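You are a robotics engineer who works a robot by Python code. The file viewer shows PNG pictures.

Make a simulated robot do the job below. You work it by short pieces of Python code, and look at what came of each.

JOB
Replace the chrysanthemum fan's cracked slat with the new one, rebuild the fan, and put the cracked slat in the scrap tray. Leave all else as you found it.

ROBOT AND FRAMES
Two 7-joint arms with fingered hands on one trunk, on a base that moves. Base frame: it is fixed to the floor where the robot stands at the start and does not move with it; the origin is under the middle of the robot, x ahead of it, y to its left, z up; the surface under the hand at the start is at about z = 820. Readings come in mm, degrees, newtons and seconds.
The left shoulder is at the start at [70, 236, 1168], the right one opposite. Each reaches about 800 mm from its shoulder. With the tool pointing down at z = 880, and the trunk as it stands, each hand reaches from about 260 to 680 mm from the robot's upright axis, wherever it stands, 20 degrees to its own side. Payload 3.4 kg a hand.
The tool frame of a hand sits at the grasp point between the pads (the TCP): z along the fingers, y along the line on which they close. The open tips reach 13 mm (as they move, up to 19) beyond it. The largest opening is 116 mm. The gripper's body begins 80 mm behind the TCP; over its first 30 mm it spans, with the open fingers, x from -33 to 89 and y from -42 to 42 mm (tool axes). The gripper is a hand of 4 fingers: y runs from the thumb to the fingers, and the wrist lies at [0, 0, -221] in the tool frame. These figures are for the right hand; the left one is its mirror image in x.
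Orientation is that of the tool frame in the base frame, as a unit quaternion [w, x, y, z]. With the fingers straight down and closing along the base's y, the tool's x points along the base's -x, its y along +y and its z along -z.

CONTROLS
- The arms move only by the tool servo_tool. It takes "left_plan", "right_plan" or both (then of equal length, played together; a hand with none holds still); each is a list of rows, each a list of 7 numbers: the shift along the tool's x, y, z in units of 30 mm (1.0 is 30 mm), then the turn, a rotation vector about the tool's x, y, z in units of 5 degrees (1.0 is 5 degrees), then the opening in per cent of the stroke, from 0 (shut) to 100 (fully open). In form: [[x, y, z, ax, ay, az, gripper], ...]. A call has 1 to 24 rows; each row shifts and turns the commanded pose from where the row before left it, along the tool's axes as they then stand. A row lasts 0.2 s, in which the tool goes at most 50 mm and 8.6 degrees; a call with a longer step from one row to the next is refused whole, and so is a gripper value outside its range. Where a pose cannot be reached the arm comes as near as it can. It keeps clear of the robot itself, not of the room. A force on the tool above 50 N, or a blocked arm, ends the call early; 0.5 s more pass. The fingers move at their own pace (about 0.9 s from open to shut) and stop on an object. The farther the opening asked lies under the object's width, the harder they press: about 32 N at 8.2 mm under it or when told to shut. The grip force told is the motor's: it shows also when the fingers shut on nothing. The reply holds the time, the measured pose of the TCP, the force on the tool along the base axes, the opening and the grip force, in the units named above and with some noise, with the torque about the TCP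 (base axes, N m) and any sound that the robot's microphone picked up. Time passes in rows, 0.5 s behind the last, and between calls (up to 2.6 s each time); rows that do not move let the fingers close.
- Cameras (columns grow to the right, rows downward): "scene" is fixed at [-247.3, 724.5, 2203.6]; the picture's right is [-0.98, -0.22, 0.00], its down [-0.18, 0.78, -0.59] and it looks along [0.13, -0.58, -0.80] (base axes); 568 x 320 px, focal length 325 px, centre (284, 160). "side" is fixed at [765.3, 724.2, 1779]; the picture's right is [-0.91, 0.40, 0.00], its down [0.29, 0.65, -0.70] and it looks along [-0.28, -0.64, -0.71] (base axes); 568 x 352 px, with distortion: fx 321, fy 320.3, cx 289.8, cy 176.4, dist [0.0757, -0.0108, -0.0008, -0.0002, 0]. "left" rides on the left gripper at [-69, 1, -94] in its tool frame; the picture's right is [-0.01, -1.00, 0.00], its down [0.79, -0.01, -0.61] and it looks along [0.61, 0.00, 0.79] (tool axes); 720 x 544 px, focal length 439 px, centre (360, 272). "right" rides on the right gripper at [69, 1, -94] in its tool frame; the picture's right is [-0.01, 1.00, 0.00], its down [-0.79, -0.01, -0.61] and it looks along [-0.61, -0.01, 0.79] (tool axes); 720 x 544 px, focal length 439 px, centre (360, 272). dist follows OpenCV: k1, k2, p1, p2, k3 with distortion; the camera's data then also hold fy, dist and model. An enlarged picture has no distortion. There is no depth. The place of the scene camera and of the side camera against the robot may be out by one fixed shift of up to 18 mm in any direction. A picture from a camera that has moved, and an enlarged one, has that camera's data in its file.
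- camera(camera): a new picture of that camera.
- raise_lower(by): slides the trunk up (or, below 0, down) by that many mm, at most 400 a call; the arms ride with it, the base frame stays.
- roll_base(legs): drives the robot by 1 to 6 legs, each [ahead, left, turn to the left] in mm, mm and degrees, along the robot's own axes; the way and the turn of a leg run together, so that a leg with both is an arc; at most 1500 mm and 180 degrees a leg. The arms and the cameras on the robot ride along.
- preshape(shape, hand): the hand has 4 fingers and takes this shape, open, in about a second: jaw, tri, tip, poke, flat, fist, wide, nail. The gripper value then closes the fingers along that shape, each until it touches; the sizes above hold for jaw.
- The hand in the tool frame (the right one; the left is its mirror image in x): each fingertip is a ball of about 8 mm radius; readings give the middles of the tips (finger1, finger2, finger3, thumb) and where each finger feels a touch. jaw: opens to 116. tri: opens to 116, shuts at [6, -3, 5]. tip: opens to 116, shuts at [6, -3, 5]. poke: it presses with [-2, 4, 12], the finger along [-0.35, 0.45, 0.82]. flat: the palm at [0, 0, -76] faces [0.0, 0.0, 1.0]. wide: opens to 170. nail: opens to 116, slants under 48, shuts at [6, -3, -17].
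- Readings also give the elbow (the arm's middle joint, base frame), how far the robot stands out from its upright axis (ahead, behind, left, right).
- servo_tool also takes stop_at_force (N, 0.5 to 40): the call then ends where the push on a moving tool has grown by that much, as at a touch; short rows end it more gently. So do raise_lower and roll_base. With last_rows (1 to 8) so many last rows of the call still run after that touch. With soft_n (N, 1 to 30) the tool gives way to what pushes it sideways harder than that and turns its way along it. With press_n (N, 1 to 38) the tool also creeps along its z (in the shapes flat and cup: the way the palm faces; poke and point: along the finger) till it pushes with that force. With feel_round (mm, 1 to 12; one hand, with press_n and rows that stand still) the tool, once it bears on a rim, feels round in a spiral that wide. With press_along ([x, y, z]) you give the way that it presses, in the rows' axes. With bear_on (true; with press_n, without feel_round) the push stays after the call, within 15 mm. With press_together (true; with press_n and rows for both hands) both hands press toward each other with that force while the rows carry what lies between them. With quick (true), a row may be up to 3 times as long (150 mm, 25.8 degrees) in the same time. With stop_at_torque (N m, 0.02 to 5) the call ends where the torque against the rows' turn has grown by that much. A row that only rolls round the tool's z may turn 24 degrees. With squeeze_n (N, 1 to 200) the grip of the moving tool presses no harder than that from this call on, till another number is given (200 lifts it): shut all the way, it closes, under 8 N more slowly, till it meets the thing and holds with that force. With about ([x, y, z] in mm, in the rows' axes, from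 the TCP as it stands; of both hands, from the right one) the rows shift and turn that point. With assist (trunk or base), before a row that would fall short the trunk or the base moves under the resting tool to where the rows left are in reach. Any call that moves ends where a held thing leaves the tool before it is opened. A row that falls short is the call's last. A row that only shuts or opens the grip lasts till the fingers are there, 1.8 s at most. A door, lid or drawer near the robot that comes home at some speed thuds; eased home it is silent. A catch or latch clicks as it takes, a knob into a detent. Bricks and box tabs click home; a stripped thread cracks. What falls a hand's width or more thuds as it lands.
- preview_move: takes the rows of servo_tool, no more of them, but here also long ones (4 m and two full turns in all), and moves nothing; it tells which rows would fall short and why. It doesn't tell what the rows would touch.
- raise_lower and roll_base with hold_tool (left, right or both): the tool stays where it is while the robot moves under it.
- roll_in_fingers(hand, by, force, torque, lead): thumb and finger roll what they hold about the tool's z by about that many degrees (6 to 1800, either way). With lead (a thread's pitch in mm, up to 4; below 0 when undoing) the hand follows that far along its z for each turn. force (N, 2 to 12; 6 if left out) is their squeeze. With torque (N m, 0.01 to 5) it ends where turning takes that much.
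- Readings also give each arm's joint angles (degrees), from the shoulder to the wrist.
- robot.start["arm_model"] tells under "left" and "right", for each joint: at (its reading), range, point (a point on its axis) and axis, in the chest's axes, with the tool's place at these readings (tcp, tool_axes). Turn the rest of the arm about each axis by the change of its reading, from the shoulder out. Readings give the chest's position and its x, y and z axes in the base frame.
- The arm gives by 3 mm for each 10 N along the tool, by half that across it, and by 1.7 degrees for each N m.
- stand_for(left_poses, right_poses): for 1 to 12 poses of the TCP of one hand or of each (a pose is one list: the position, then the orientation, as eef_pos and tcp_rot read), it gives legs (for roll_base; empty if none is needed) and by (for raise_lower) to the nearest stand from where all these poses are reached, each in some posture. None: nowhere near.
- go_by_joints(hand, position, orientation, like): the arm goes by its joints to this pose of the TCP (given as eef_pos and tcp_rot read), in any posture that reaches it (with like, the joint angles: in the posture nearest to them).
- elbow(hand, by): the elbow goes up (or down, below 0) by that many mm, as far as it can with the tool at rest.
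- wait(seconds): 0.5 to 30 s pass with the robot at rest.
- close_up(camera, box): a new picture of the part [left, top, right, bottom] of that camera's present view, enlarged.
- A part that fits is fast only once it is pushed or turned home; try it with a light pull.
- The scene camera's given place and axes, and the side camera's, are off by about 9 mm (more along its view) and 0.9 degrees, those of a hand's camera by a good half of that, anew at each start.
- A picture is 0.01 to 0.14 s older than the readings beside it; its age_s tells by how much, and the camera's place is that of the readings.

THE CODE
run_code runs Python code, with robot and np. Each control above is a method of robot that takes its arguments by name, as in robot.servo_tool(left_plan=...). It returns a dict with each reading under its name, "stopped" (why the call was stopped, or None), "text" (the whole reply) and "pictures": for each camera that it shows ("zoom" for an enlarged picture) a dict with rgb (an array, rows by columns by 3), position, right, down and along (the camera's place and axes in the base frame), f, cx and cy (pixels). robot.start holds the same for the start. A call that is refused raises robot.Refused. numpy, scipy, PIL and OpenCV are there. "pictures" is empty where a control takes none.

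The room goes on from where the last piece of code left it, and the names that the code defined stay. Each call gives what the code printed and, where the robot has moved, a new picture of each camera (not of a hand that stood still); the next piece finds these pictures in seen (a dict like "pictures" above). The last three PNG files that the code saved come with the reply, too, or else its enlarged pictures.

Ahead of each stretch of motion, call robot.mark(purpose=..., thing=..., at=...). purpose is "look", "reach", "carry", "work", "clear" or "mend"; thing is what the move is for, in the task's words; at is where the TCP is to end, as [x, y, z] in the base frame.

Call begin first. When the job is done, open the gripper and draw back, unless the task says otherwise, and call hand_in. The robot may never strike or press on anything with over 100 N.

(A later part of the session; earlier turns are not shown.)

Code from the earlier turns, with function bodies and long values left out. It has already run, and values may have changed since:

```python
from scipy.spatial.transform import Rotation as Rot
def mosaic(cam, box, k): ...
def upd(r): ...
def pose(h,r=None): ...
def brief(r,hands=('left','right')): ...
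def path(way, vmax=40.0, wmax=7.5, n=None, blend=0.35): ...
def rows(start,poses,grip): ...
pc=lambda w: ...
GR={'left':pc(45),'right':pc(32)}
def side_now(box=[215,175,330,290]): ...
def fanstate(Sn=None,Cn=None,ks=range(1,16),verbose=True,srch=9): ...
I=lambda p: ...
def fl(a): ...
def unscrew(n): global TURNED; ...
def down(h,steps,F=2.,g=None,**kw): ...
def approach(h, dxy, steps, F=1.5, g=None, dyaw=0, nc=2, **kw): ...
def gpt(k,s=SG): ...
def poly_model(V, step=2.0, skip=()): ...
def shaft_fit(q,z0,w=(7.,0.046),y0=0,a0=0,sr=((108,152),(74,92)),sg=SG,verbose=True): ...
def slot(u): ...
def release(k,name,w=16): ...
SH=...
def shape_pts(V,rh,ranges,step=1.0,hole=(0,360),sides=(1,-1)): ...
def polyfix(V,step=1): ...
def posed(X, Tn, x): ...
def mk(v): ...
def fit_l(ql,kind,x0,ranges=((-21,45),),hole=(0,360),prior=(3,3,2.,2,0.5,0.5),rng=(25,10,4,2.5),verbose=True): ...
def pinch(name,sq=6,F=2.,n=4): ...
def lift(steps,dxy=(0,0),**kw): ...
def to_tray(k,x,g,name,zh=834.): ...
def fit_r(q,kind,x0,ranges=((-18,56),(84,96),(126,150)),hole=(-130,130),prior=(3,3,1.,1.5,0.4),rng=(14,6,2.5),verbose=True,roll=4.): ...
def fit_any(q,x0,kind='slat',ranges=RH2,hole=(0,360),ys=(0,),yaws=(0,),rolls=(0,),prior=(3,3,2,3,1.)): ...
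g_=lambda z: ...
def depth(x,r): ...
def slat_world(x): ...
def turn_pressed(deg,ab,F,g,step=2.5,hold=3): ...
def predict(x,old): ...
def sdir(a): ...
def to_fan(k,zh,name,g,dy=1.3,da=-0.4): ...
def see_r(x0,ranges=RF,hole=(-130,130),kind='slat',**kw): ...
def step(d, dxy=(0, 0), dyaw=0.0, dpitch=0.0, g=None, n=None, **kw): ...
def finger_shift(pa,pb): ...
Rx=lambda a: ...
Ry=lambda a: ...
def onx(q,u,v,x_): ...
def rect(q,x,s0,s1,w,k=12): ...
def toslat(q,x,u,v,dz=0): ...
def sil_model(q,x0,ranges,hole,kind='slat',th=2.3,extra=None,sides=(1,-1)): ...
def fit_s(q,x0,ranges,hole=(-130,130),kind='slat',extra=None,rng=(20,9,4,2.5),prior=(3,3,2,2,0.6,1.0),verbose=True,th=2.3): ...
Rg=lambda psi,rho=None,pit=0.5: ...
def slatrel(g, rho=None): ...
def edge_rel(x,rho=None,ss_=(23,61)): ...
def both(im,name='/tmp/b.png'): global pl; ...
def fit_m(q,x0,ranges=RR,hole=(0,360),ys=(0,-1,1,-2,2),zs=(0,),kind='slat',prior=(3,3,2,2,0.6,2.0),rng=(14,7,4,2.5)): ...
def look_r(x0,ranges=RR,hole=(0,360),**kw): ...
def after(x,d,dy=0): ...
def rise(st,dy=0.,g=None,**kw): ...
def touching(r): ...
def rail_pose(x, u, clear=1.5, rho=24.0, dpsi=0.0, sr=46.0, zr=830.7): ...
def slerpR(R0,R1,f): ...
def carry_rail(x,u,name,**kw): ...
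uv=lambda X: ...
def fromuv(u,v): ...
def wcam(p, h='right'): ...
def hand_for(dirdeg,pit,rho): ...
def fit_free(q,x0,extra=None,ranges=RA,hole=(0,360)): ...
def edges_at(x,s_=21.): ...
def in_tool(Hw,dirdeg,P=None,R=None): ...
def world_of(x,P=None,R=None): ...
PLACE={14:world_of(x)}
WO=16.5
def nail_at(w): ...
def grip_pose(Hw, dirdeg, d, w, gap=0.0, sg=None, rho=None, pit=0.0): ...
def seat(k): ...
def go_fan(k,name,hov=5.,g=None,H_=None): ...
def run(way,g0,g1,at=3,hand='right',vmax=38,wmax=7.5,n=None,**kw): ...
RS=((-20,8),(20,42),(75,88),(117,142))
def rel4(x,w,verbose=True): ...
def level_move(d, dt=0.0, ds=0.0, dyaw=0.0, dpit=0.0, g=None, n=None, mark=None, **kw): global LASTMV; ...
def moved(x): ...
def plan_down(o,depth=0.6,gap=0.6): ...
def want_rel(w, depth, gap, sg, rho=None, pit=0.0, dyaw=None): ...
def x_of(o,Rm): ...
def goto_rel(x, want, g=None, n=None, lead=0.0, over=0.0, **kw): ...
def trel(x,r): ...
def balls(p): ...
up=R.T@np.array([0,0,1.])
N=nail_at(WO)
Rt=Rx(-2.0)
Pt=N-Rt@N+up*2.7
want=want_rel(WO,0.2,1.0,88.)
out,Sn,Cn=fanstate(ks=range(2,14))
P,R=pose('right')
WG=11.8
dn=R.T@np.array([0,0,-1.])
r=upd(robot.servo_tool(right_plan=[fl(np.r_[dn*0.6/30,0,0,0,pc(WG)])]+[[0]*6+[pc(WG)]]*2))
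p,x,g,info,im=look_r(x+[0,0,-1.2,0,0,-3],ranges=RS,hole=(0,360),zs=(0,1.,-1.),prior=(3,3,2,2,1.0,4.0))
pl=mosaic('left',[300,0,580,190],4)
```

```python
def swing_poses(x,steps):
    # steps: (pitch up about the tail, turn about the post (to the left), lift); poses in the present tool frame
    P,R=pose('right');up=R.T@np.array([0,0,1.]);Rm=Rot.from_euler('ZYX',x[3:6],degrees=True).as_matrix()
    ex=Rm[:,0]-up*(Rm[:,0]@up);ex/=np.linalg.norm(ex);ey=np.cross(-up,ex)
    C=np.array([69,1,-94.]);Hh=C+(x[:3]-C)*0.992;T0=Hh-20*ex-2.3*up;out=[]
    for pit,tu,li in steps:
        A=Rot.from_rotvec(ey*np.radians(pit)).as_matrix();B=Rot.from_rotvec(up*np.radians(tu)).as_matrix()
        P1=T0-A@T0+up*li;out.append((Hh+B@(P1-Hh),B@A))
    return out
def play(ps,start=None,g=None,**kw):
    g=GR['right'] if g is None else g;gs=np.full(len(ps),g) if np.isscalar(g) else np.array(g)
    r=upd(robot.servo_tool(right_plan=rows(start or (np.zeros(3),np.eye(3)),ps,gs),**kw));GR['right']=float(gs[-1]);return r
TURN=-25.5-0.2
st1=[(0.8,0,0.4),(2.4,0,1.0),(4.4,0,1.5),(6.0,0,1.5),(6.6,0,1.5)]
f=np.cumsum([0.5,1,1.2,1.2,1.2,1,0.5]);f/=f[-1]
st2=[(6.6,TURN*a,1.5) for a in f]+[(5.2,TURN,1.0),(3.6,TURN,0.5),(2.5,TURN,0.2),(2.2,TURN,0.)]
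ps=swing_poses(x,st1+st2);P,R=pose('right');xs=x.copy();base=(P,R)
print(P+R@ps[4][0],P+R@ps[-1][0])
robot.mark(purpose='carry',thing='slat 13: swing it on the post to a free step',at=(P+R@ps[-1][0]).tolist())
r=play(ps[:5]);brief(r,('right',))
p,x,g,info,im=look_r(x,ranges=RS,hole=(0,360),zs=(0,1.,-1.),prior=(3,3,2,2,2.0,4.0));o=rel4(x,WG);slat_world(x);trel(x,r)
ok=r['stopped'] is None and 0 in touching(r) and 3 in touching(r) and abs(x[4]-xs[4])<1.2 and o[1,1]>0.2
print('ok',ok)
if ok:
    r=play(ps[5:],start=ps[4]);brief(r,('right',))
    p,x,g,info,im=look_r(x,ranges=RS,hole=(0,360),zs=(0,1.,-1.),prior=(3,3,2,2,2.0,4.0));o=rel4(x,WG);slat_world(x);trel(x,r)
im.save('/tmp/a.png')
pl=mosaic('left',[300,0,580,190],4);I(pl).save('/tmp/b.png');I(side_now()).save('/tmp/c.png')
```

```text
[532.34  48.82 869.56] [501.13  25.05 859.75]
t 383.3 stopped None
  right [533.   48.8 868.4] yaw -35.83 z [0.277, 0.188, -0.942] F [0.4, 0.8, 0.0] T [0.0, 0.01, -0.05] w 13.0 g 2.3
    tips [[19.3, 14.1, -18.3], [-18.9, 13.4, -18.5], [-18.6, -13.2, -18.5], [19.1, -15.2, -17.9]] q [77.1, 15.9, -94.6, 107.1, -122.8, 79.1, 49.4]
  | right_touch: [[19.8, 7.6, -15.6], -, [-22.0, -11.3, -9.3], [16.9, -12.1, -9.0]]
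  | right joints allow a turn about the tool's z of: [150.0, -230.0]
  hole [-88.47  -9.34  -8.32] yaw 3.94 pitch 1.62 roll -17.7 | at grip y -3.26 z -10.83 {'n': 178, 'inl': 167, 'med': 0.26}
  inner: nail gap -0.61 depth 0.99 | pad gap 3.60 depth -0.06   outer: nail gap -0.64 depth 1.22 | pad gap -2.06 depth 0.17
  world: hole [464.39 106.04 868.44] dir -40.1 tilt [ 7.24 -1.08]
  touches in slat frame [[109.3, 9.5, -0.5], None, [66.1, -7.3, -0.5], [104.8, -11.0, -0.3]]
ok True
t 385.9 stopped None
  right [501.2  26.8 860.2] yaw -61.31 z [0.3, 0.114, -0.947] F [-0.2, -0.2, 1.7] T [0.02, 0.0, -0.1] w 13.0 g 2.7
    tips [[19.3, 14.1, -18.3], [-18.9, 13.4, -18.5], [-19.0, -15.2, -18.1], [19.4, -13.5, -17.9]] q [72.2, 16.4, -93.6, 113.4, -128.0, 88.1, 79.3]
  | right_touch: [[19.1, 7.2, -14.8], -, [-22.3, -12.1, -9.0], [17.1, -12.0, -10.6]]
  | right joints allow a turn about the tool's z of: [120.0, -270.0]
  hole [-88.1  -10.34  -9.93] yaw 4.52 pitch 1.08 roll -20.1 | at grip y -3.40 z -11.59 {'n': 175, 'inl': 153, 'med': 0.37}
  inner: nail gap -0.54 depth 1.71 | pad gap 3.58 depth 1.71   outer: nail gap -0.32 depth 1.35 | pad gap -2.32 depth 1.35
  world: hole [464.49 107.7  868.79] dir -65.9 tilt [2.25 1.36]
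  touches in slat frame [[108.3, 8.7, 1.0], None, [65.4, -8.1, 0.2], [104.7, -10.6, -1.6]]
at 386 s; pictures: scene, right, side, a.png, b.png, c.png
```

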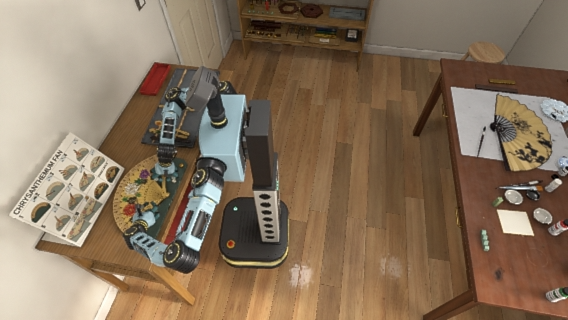

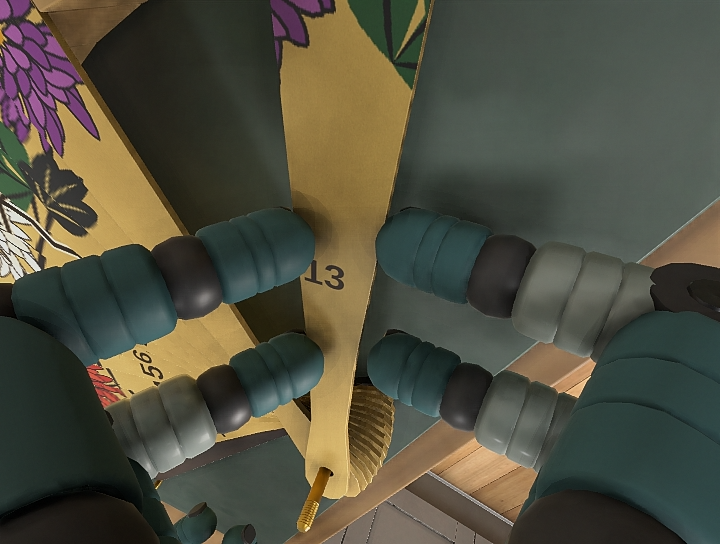

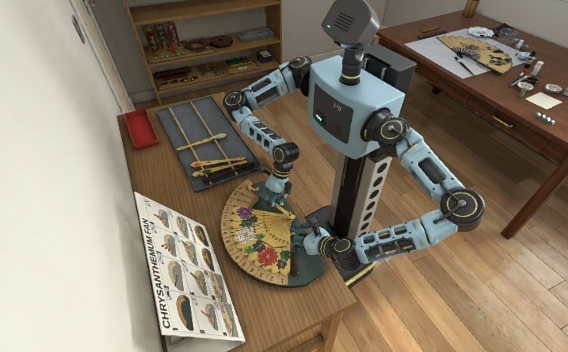

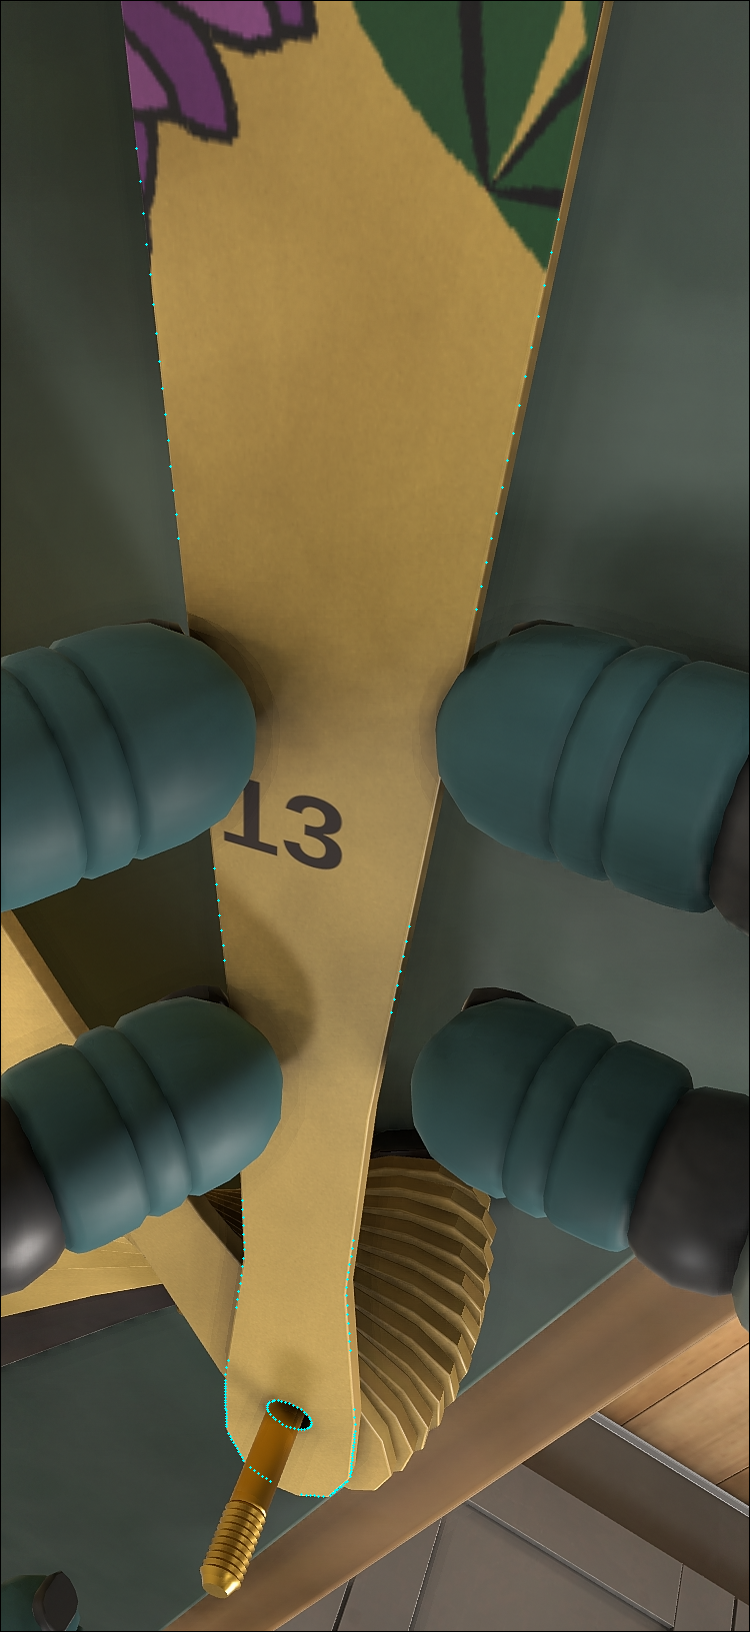

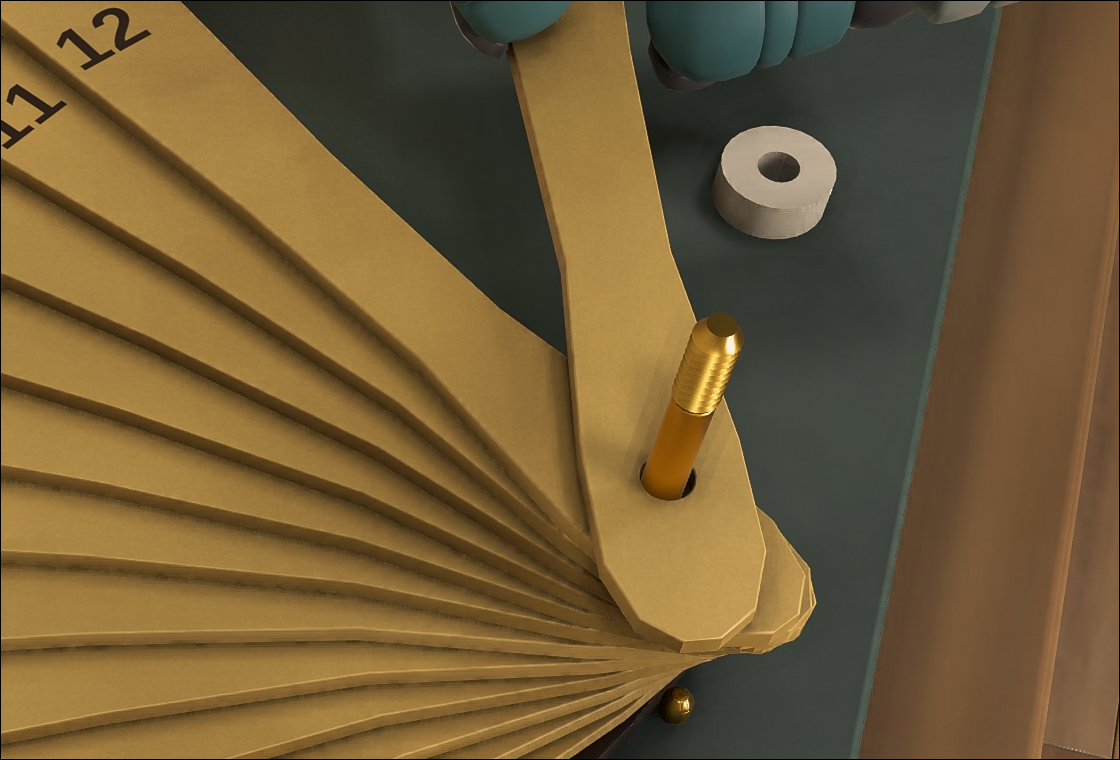

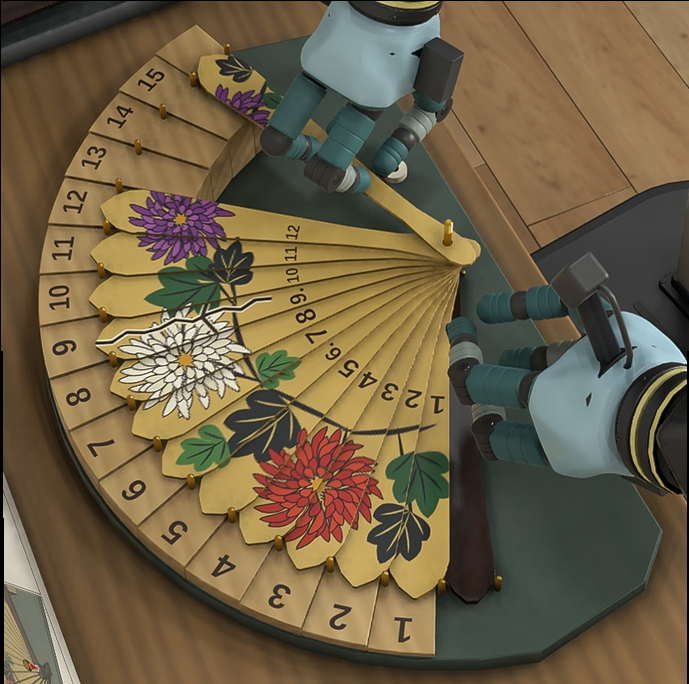

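```python
def pads4(x,w,verbose=True):
    Rm=Rot.from_euler('ZYX',x[3:6],degrees=True).as_matrix();V=SH['slat']['V'];hw=lambda s:np.interp(s,V[:,0],V[:,1]);o=[]
    for e in (-19,19):
        a=[]
        for sg_ in (-1,1):
            B=(np.array([e,sg_*((w+0.4)/2+8)-0.55,-16.2])-x[:3])@Rm;a+=[sg_*B[1]-hw(B[0])-8,B[2]]
        o.append(a)
    o=np.array(o)
    if verbose: print('  inner: left gap %.2f depth %.2f | right gap %.2f depth %.2f   outer: left gap %.2f depth %.2f | right gap %.2f depth %.2f'%tuple(o.ravel()))
    return o
WP=23.5;WPG=12.5
def regrip(x,name,depth=0.8,sg=None):
    P,R=pose('right');Rm=Rot.from_euler('ZYX',x[3:6],degrees=True).as_matrix()
    o=np.array([x[0] if sg is None else -sg,-0.55,-16.2-depth]);Rt=Rm;Pt=x[:3]-Rt@o
    Bc=np.array([0,19.5,-16.2]);B0=Bc.copy();B1=Pt+Rt@Bc;ps=[]
    for f,fs in ((0.12,0.6),(0.42,1.),(0.75,1.),(0.94,1.),(1,1.)):
        Rf=slerpR(np.eye(3),Rt,f);d=B1-B0;lat=Rm[:,1]*(d@Rm[:,1]);ps.append((B0+lat*fs+(d-lat)*f-Rf@Bc,Rf))
    robot.mark(purpose='reach',thing=name+': firm grip with the pads',at=(P+R@Pt).tolist())
    pl_=[[0]*6+[pc(WP)]]+rows((np.zeros(3),np.eye(3)),ps,np.full(len(ps),pc(WP)))
    r=upd(robot.servo_tool(right_plan=pl_,squeeze_n=6));GR['right']=pc(WP)
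    return r,np.r_[o,0,0,0]
r,x0=regrip(x,'slat 13');brief(r,('right',))
p,x,g,info,im=look_r(x0,ranges=RS,hole=(0,360),zs=(0,1.,-1.),prior=(3,3,2,2,2.0,3.0));o=pads4(x,WP);slat_world(x)
im.save('/tmp/a.png')
pl=mosaic('left',[300,0,580,190],4);I(pl).save('/tmp/b.png')
```

```text
t 388.2 stopped None
  right [499.1  25.1 854.3] yaw -66.04 z [-0.012, -0.047, -0.999] F [-0.2, -0.6, -0.3] T [0.0, 0.03, 0.02] w 23.0 g 0.0
    tips [[18.7, 19.3, -17.6], [-18.6, 18.7, -16.8], [-18.3, -19.9, -18.2], [19.2, -20.5, -17.3]] q [70.6, 10.7, -87.2, 95.9, -108.2, 93.6, 71.0]
  | right joints allow a turn about the tool's z of: [110.0, -240.0]
  hole [-87.88  -1.29 -16.84] yaw 0.28 pitch 0.54 roll 1.7 | at grip y -0.86 z -17.67 {'n': 180, 'inl': 165, 'med': 0.29}
  inner: left gap 4.20 depth 1.87 | right gap 5.06 depth 0.69   outer: left gap 1.52 depth 2.23 | right gap 2.03 depth 1.06
  world: hole [464.82 106.67 867.7 ] dir -66.3 tilt [2.75 0.01]
at 388 s; pictures: scene, right, side, a.png, b.png
```

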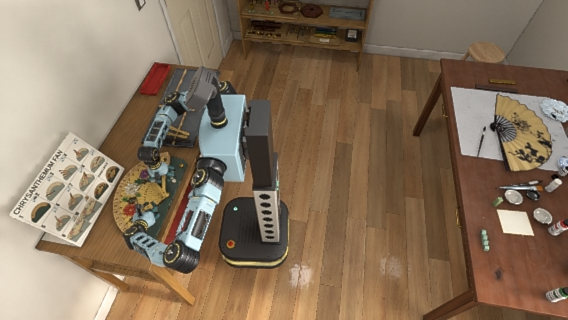

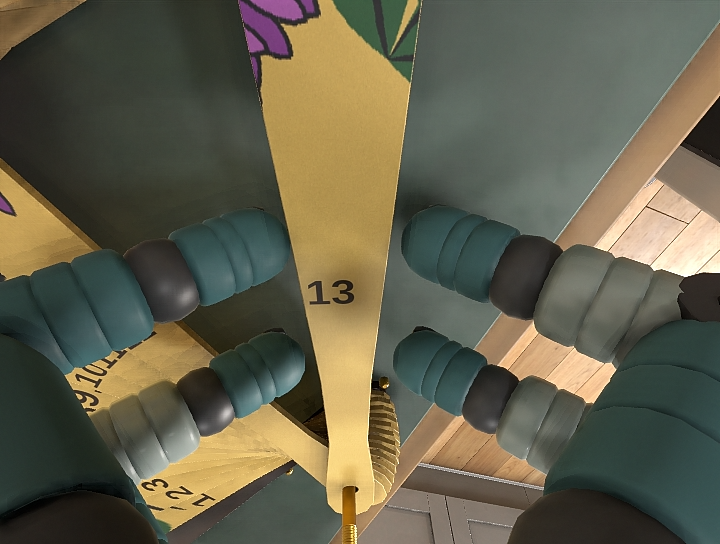

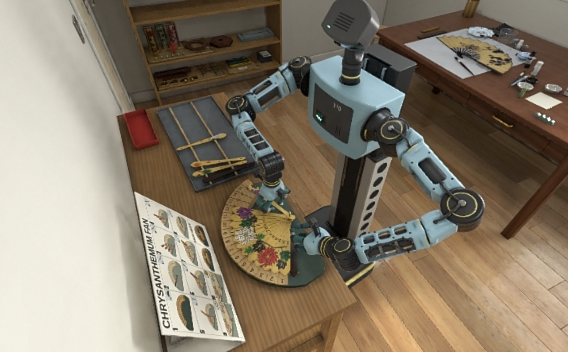

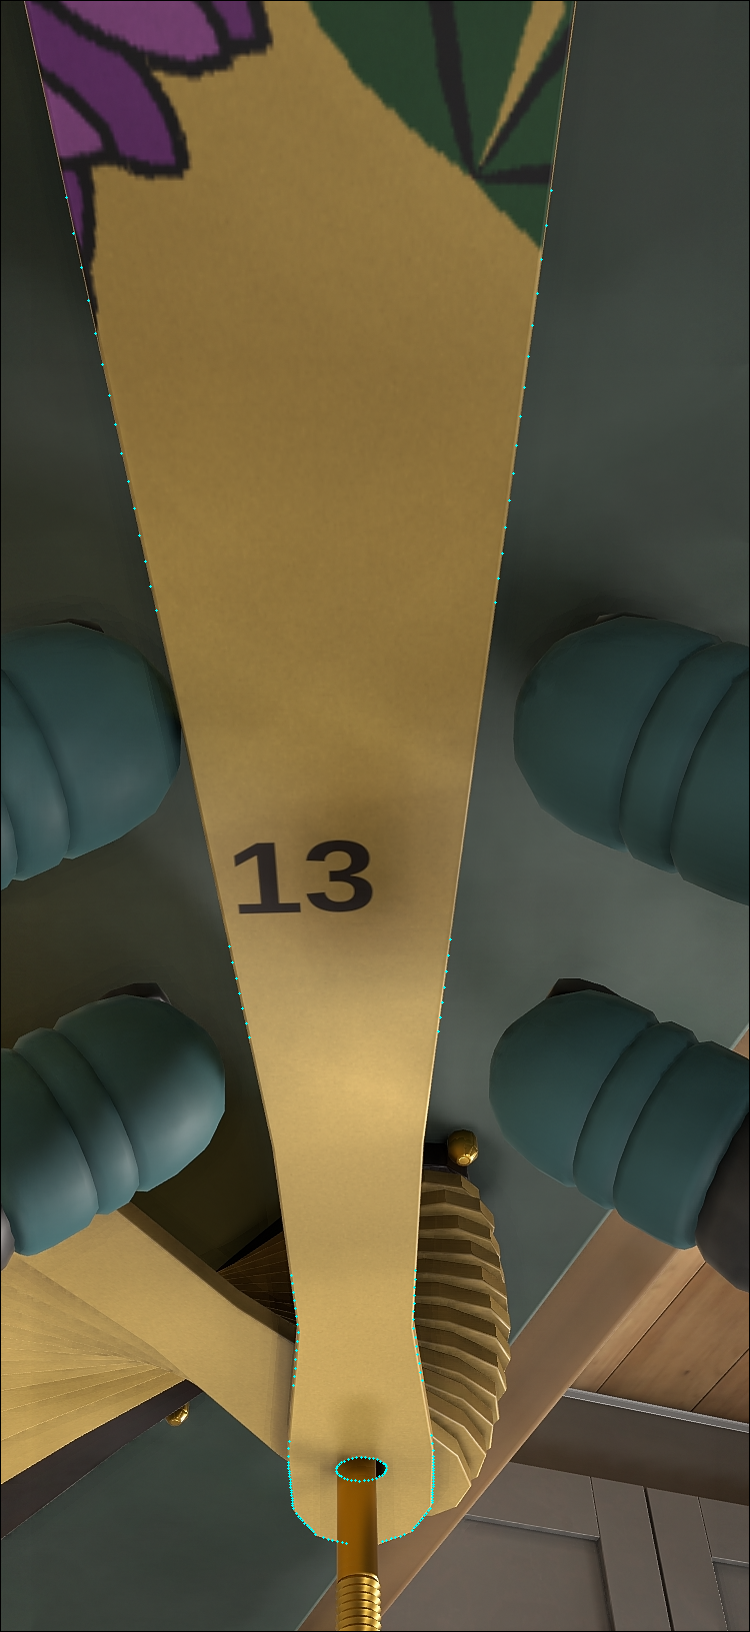

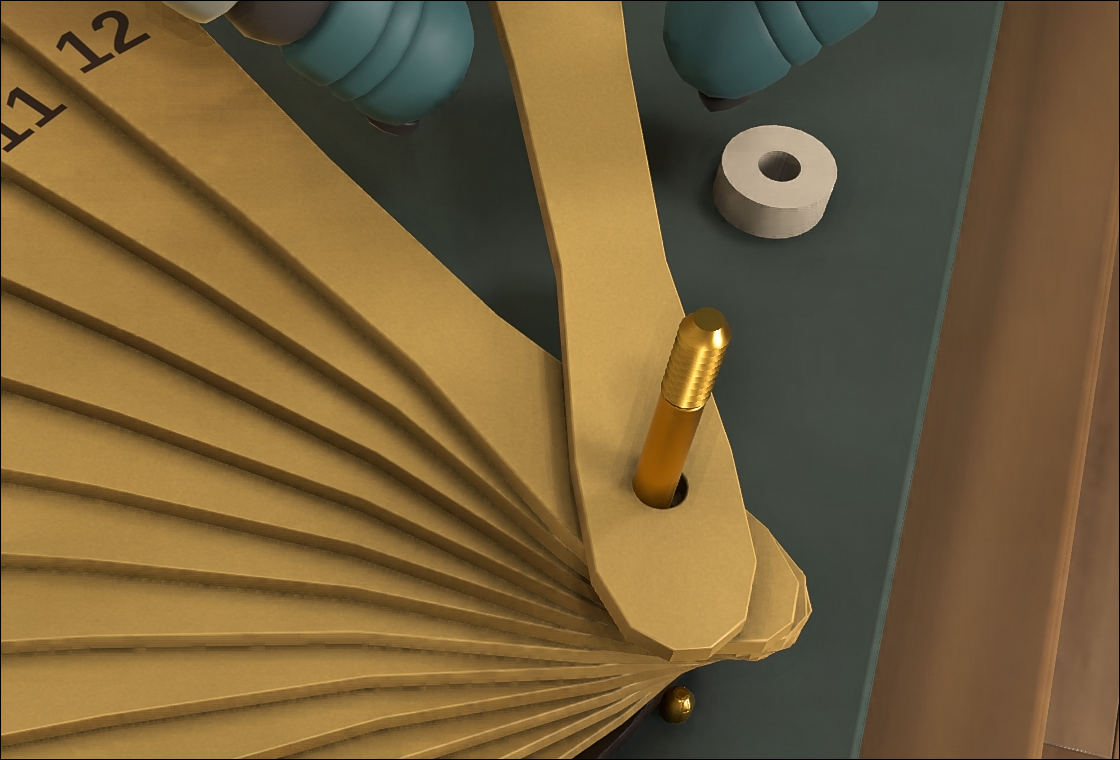

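```python
r=upd(robot.servo_tool(right_plan=[fl(np.r_[0,-0.8/30,-0.3/30,0,0,0,pc(WPG)])]+[[0]*6+[pc(WPG)]]*3));GR['right']=pc(WPG);brief(r,('right',))
p,x,g,info,im=look_r(x+[0,0.6,-0.5,0,0,0],ranges=RS,hole=(0,360),zs=(0,1.,-1.),prior=(3,3,2,2,2.0,4.0));o=pads4(x,15);slat_world(x);trel(x,r)
im.save('/tmp/a.png')
pl=mosaic('left',[300,0,580,190],4);I(pl).save('/tmp/b.png')
```

```text
t 389.5 stopped None
  right [501.1  25.  853.8] yaw -66.04 z [-0.012, -0.047, -0.999] F [-0.3, 0.4, 0.3] T [0.02, 0.01, 0.03] w 17.5 g 5.9
    tips [[18.2, 15.9, -17.2], [-18.7, 13.3, -18.8], [-17.9, -15.2, -19.3], [19.6, -17.4, -17.9]] q [70.7, 10.7, -87.1, 95.8, -108.1, 93.7, 70.9]
  | left_mean force: [0.23, 0.0, 0.44]
  | right_mean force: [0.32, 0.59, 0.31]
  | right_touch: [[19.1, 9.5, -17.8], [-17.9, 7.1, -18.6], [-18.0, -7.9, -19.4], [19.0, -10.9, -17.4]]
  | right joints allow a turn about the tool's z of: [110.0, -240.0]
  hole [-87.38  -0.87 -19.04] yaw 0.34 pitch 0.13 roll 0.4 | at grip y -0.35 z -19.24 {'n': 180, 'inl': 160, 'med': 0.39}
  inner: left gap 0.50 depth 3.10 | right gap 0.35 depth 2.89   outer: left gap -2.13 depth 3.19 | right gap -2.73 depth 2.98
  world: hole [466.66 106.05 869.43] dir -66.4 tilt [2.35 1.3 ]
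  touches in slat frame [[106.5, 9.2, 2.2], [69.5, 7.0, 1.3], [69.3, -8.0, 0.7], [106.3, -11.2, 2.8]]
at 390 s; pictures: scene, right, side, a.png, b.png
```

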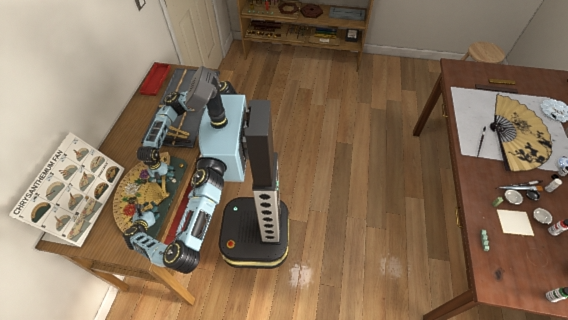

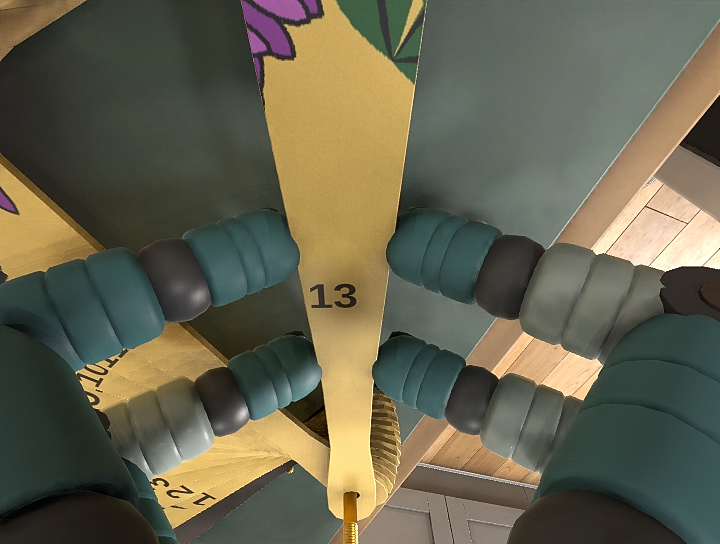

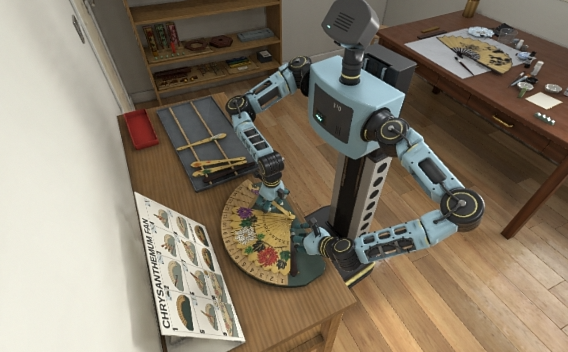

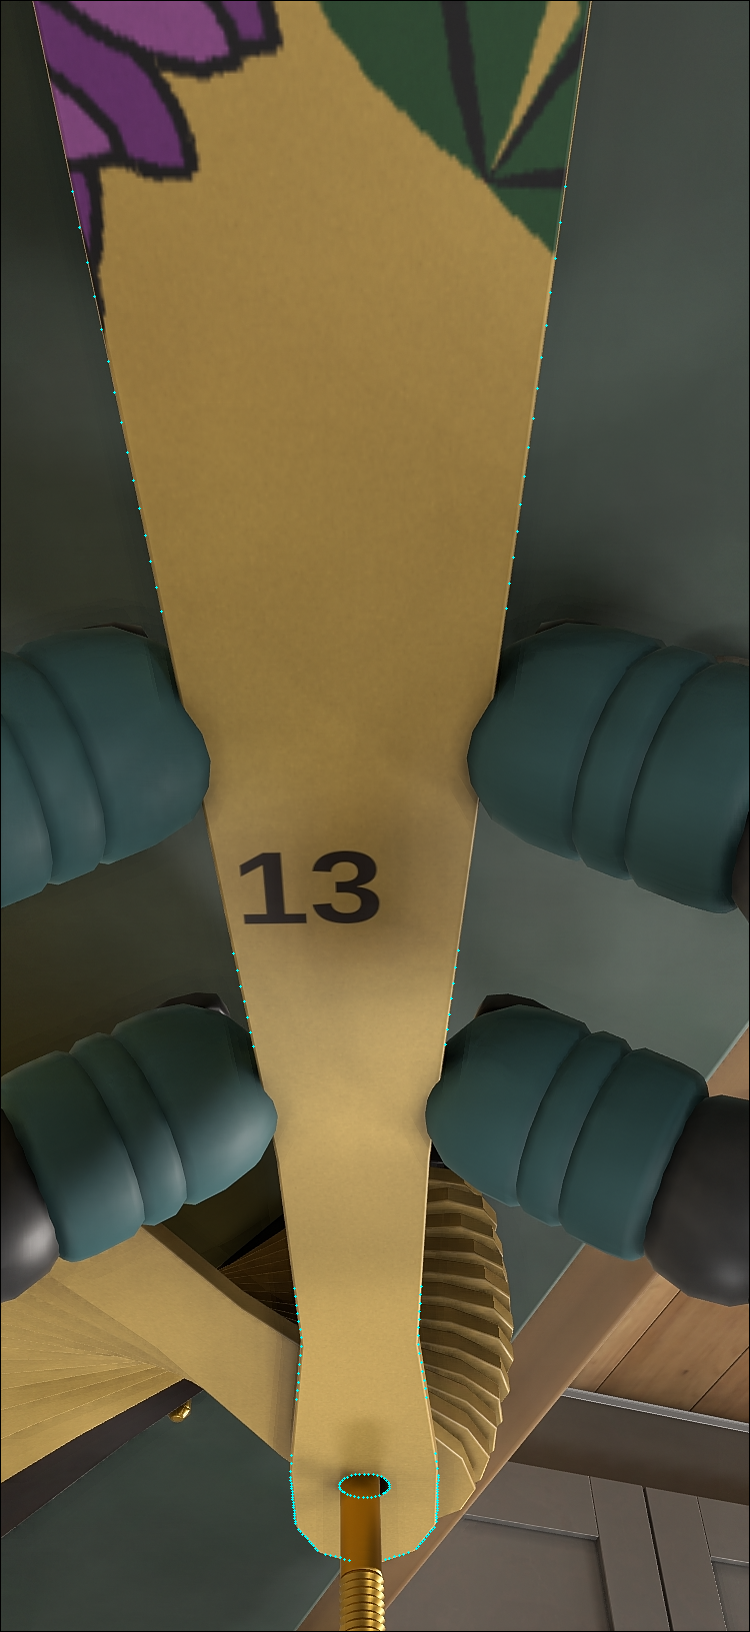

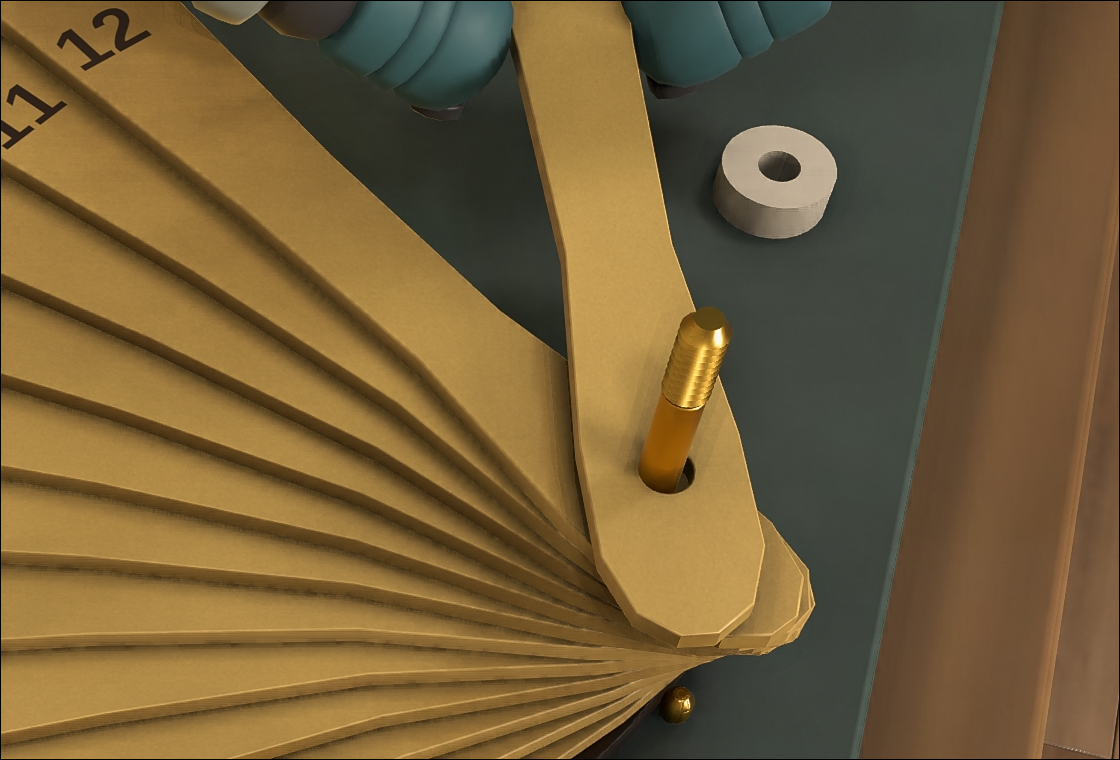

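```python
def lift_off(k,dy=0.,name=None):
    P,R=pose('right');h=29+2.4*(13-k);up=R.T@np.array([0,0,1.])
    robot.mark(purpose='carry',thing=name or 'slat %d: off the post'%k,at=(P+[0,0,h]).tolist())
    n=7;v=np.array([0.45,0.9,1.1,1.2,1.2,1.1,0.7]);v=np.cumsum(v)/v.sum()
    return play([(up*h*a+np.array([0,dy,0]),np.eye(3)) for a in v])
def carry_rail(x,u,name,clear=1.8,dpsi=0.,sr=48.,rho=0.):
    P,R=pose('right');Pt,Rt=rail_pose(x,u,clear=clear,rho=rho-x[5],dpsi=dpsi,sr=sr,zr=830.1);d=Pt[:2]-P[:2];L=np.linalg.norm(d);d/=L
    zt=max(P[2]+3,884)
    way=[(np.r_[P[:2]+14*d,zt],slerpR(R,Rt,0.03)),(np.r_[P[:2]+190*d,zt+2],slerpR(R,Rt,0.55)),(np.r_[Pt[:2]-40*d,Pt[2]+40],slerpR(R,Rt,0.98)),(Pt+[0,0,17],Rt),(Pt+[0,0,4],Rt),(Pt,Rt)]
    robot.mark(purpose='carry',thing=name+': to the rails of the tray',at=Pt.tolist())
    w=[pose('right')]+way;ps=path(w,36,7)
    ps=ps[:-1]+[((ps[-2][0]+3*Pt)/4+[0,0,0.8],Rt),(Pt,Rt)]
    r=upd(robot.servo_tool(right_plan=rows(w[0],ps,np.full(len(ps),GR['right']))));print('target',Pt,len(ps));return r
xs=x.copy()
r=lift_off(13,dy=-0.4);brief(r,('right',))
p,x,g,info,im=look_r(x,ranges=RS,hole=(0,360),prior=(3,3,2,2,2.0,4.0));slat_world(x)
assert r['stopped'] is None and len(touching(r))>=3 and abs(x[4]-xs[4])<1.5
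r=carry_rail(x,182,'slat 13');brief(r,('right',))
p,x,g,info,im=look_r(x,ranges=RS,hole=(0,360),prior=(3,3,2,2,2.0,4.0));slat_world(x);im.save('/tmp/a.png')
```

```text
t 391.3 stopped None
  right [500.1  25.2 884. ] yaw -66.04 z [-0.012, -0.047, -0.999] F [-2.3, -0.2, 0.7] T [-0.01, 0.01, -0.01] w 17.4 g 5.8
    tips [[18.2, 15.9, -17.2], [-18.7, 13.3, -18.8], [-17.9, -15.2, -19.3], [19.6, -17.4, -17.9]] q [73.1, 10.7, -84.6, 97.3, -105.3, 96.7, 71.7]
  | right_touch: [[19.1, 9.7, -17.9], [-18.1, 7.3, -19.6], [-17.7, -8.0, -18.9], [19.3, -10.5, -18.0]]
  | right joints allow a turn about the tool's z of: [110.0, -240.0]
  hole [-87.47  -0.9  -18.92] yaw 0.39 pitch 0.06 roll 0.4 | at grip y -0.31 z -19.02 {'n': 182, 'inl': 155, 'med': 0.38}
  world: hole [465.65 106.33 899.51] dir -66.4 tilt [2.28 1.29]
target [ 620.67 -378.17  815.19] 16
t 394.9 stopped None
  right [ 621.8 -378.9  816.4] yaw 5.39 z [0.004, 0.0, -1.0] F [-1.0, 0.8, 4.5] T [-0.02, -0.07, -0.03] w 17.5 g 6.0
    tips [[18.2, 15.9, -17.2], [-18.8, 13.3, -19.8], [-19.3, -14.1, -19.4], [19.6, -17.4, -17.9]] q [65.2, 75.3, -84.7, 101.1, -100.1, 72.6, -58.3]
  | right_touch: [[18.0, 11.9, -14.2], [-17.9, 6.8, -20.0], [-17.6, -8.1, -18.7], [19.3, -12.4, -14.9]]
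  | right joints allow a turn about the tool's z of: [230.0, -110.0]
  hole [-87.77  -0.95 -19.89] yaw 0.32 pitch -0.59 roll -0.0 | at grip y -0.46 z -18.98 {'n': 182, 'inl': 178, 'med': 0.31}
  world: hole [ 534.25 -386.19  835.94] dir 5.1 tilt [-0.36  0.05]
at 395 s; pictures: scene, right, side, a.png
```

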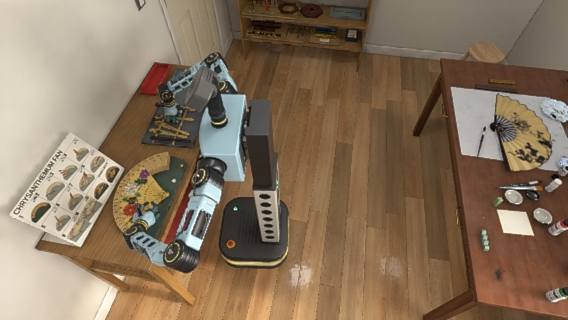

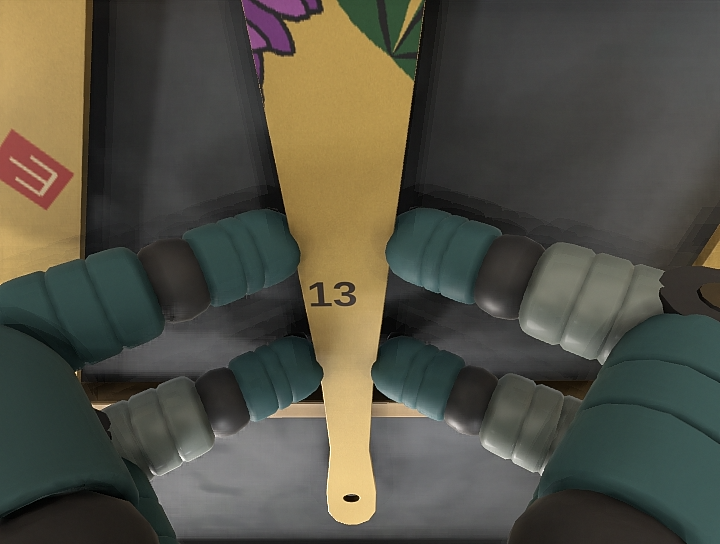

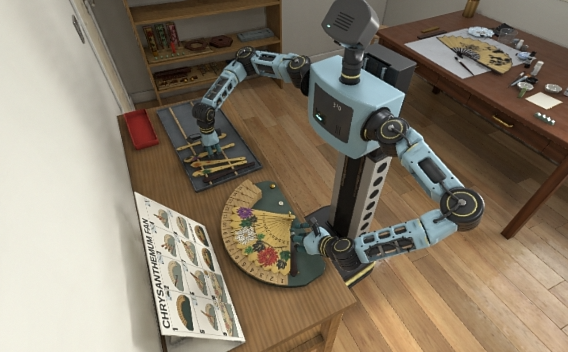

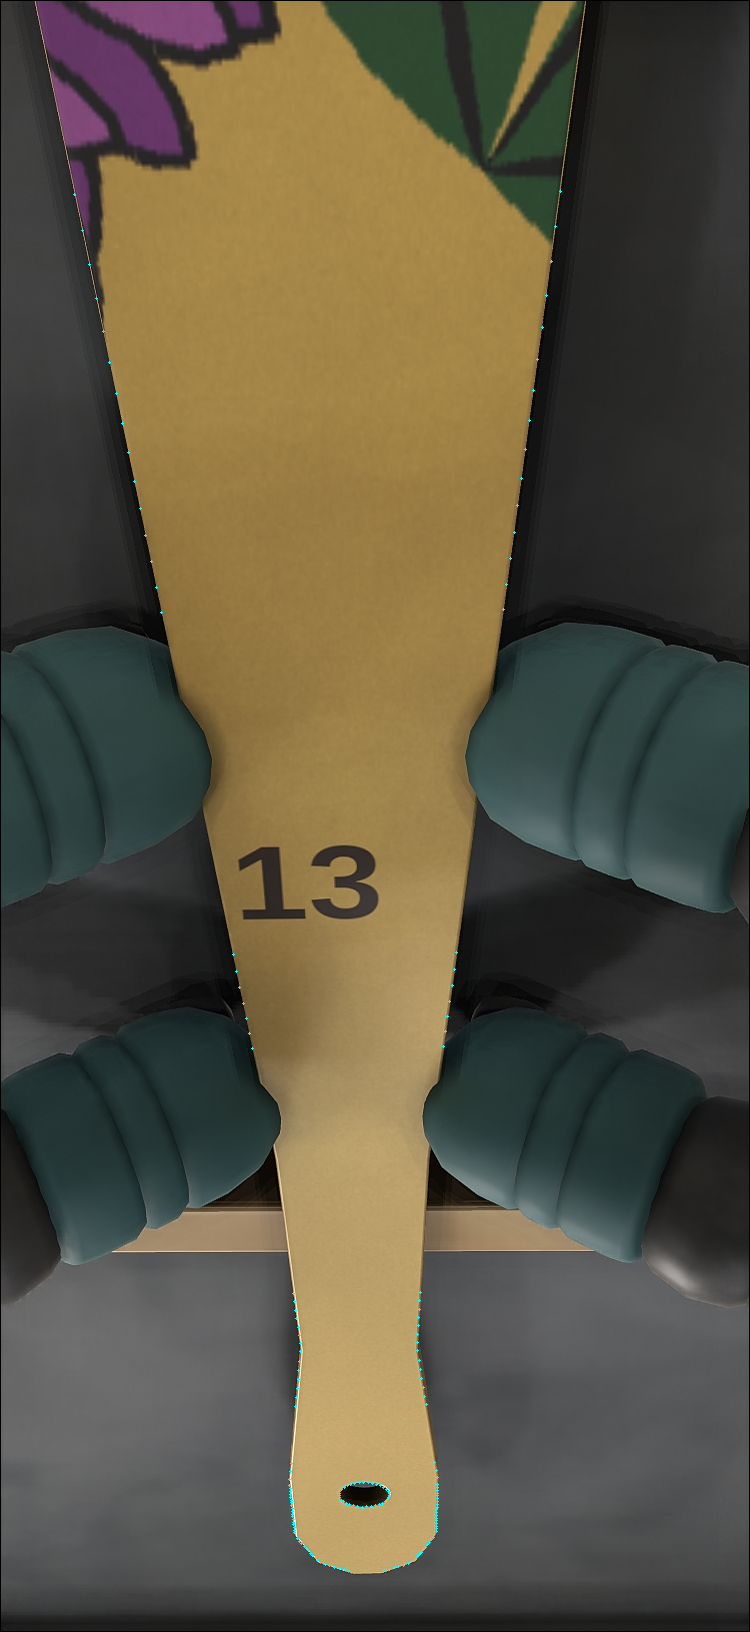

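```python
def let_go(name,x,w=WP):
    P,R=pose('right')
    robot.mark(purpose='clear',thing=name,at=(P+[0,0,1]).tolist())
    r=upd(robot.servo_tool(right_plan=[[0]*6+[pc(w)]]));GR['right']=pc(w)
    p,x,g,info,im=look_r(x+[0,0,2.,0,0,0],ranges=RS,hole=(0,360),zs=(0,1.5,-1.5),prior=(3,3,3,2,2.0,4.0));slat_world(x);pads4(x,w)
    return r,x,im
r,x,im=let_go('slat 13',x);brief(r,('right',));PLACE[13]=world_of(x)
im.crop((0,500,750,1632)).save('/tmp/a.png')
print(PLACE[13],uv(PLACE[13][0]))
```

```text
hole [-87.89  -1.02 -18.39] yaw 0.30 pitch -0.14 roll -0.5 | at grip y -0.56 z -18.17 {'n': 182, 'inl': 177, 'med': 0.31}
  world: hole [ 534.06 -386.24  834.51] dir 5.1 tilt [-0.02  0.5 ]
  inner: left gap 4.55 depth 1.85 | right gap 4.72 depth 2.19   outer: left gap 1.90 depth 1.75 | right gap 1.67 depth 2.10
t 396.6 stopped None
  right [ 621.7 -379.   816.3] yaw 5.39 z [0.002, 0.0, -1.0] F [-0.2, -0.2, 2.0] T [0.01, 0.01, 0.01] w 22.9 g 0.1
    tips [[19.5, 18.1, -18.1], [-19.0, 16.3, -19.5], [-18.6, -17.0, -19.4], [19.4, -19.2, -18.5]] q [65.2, 75.3, -84.7, 101.3, -100.1, 72.7, -58.1]
  | left_mean force: [-0.02, -0.04, -0.15]
  | right_mean force: [0.27, 0.16, 1.96]
  | right_touch: [[17.0, 16.2, -8.5], -, -, [18.8, -17.3, -9.6]]
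  | right joints allow a turn about the tool's z of: [230.0, -110.0]
(array([ 534.06, -386.24,  834.51]), np.float64(5.087596503577099)) [182.71 -47.53]
at 397 s; pictures: scene, right, side, a.png
```

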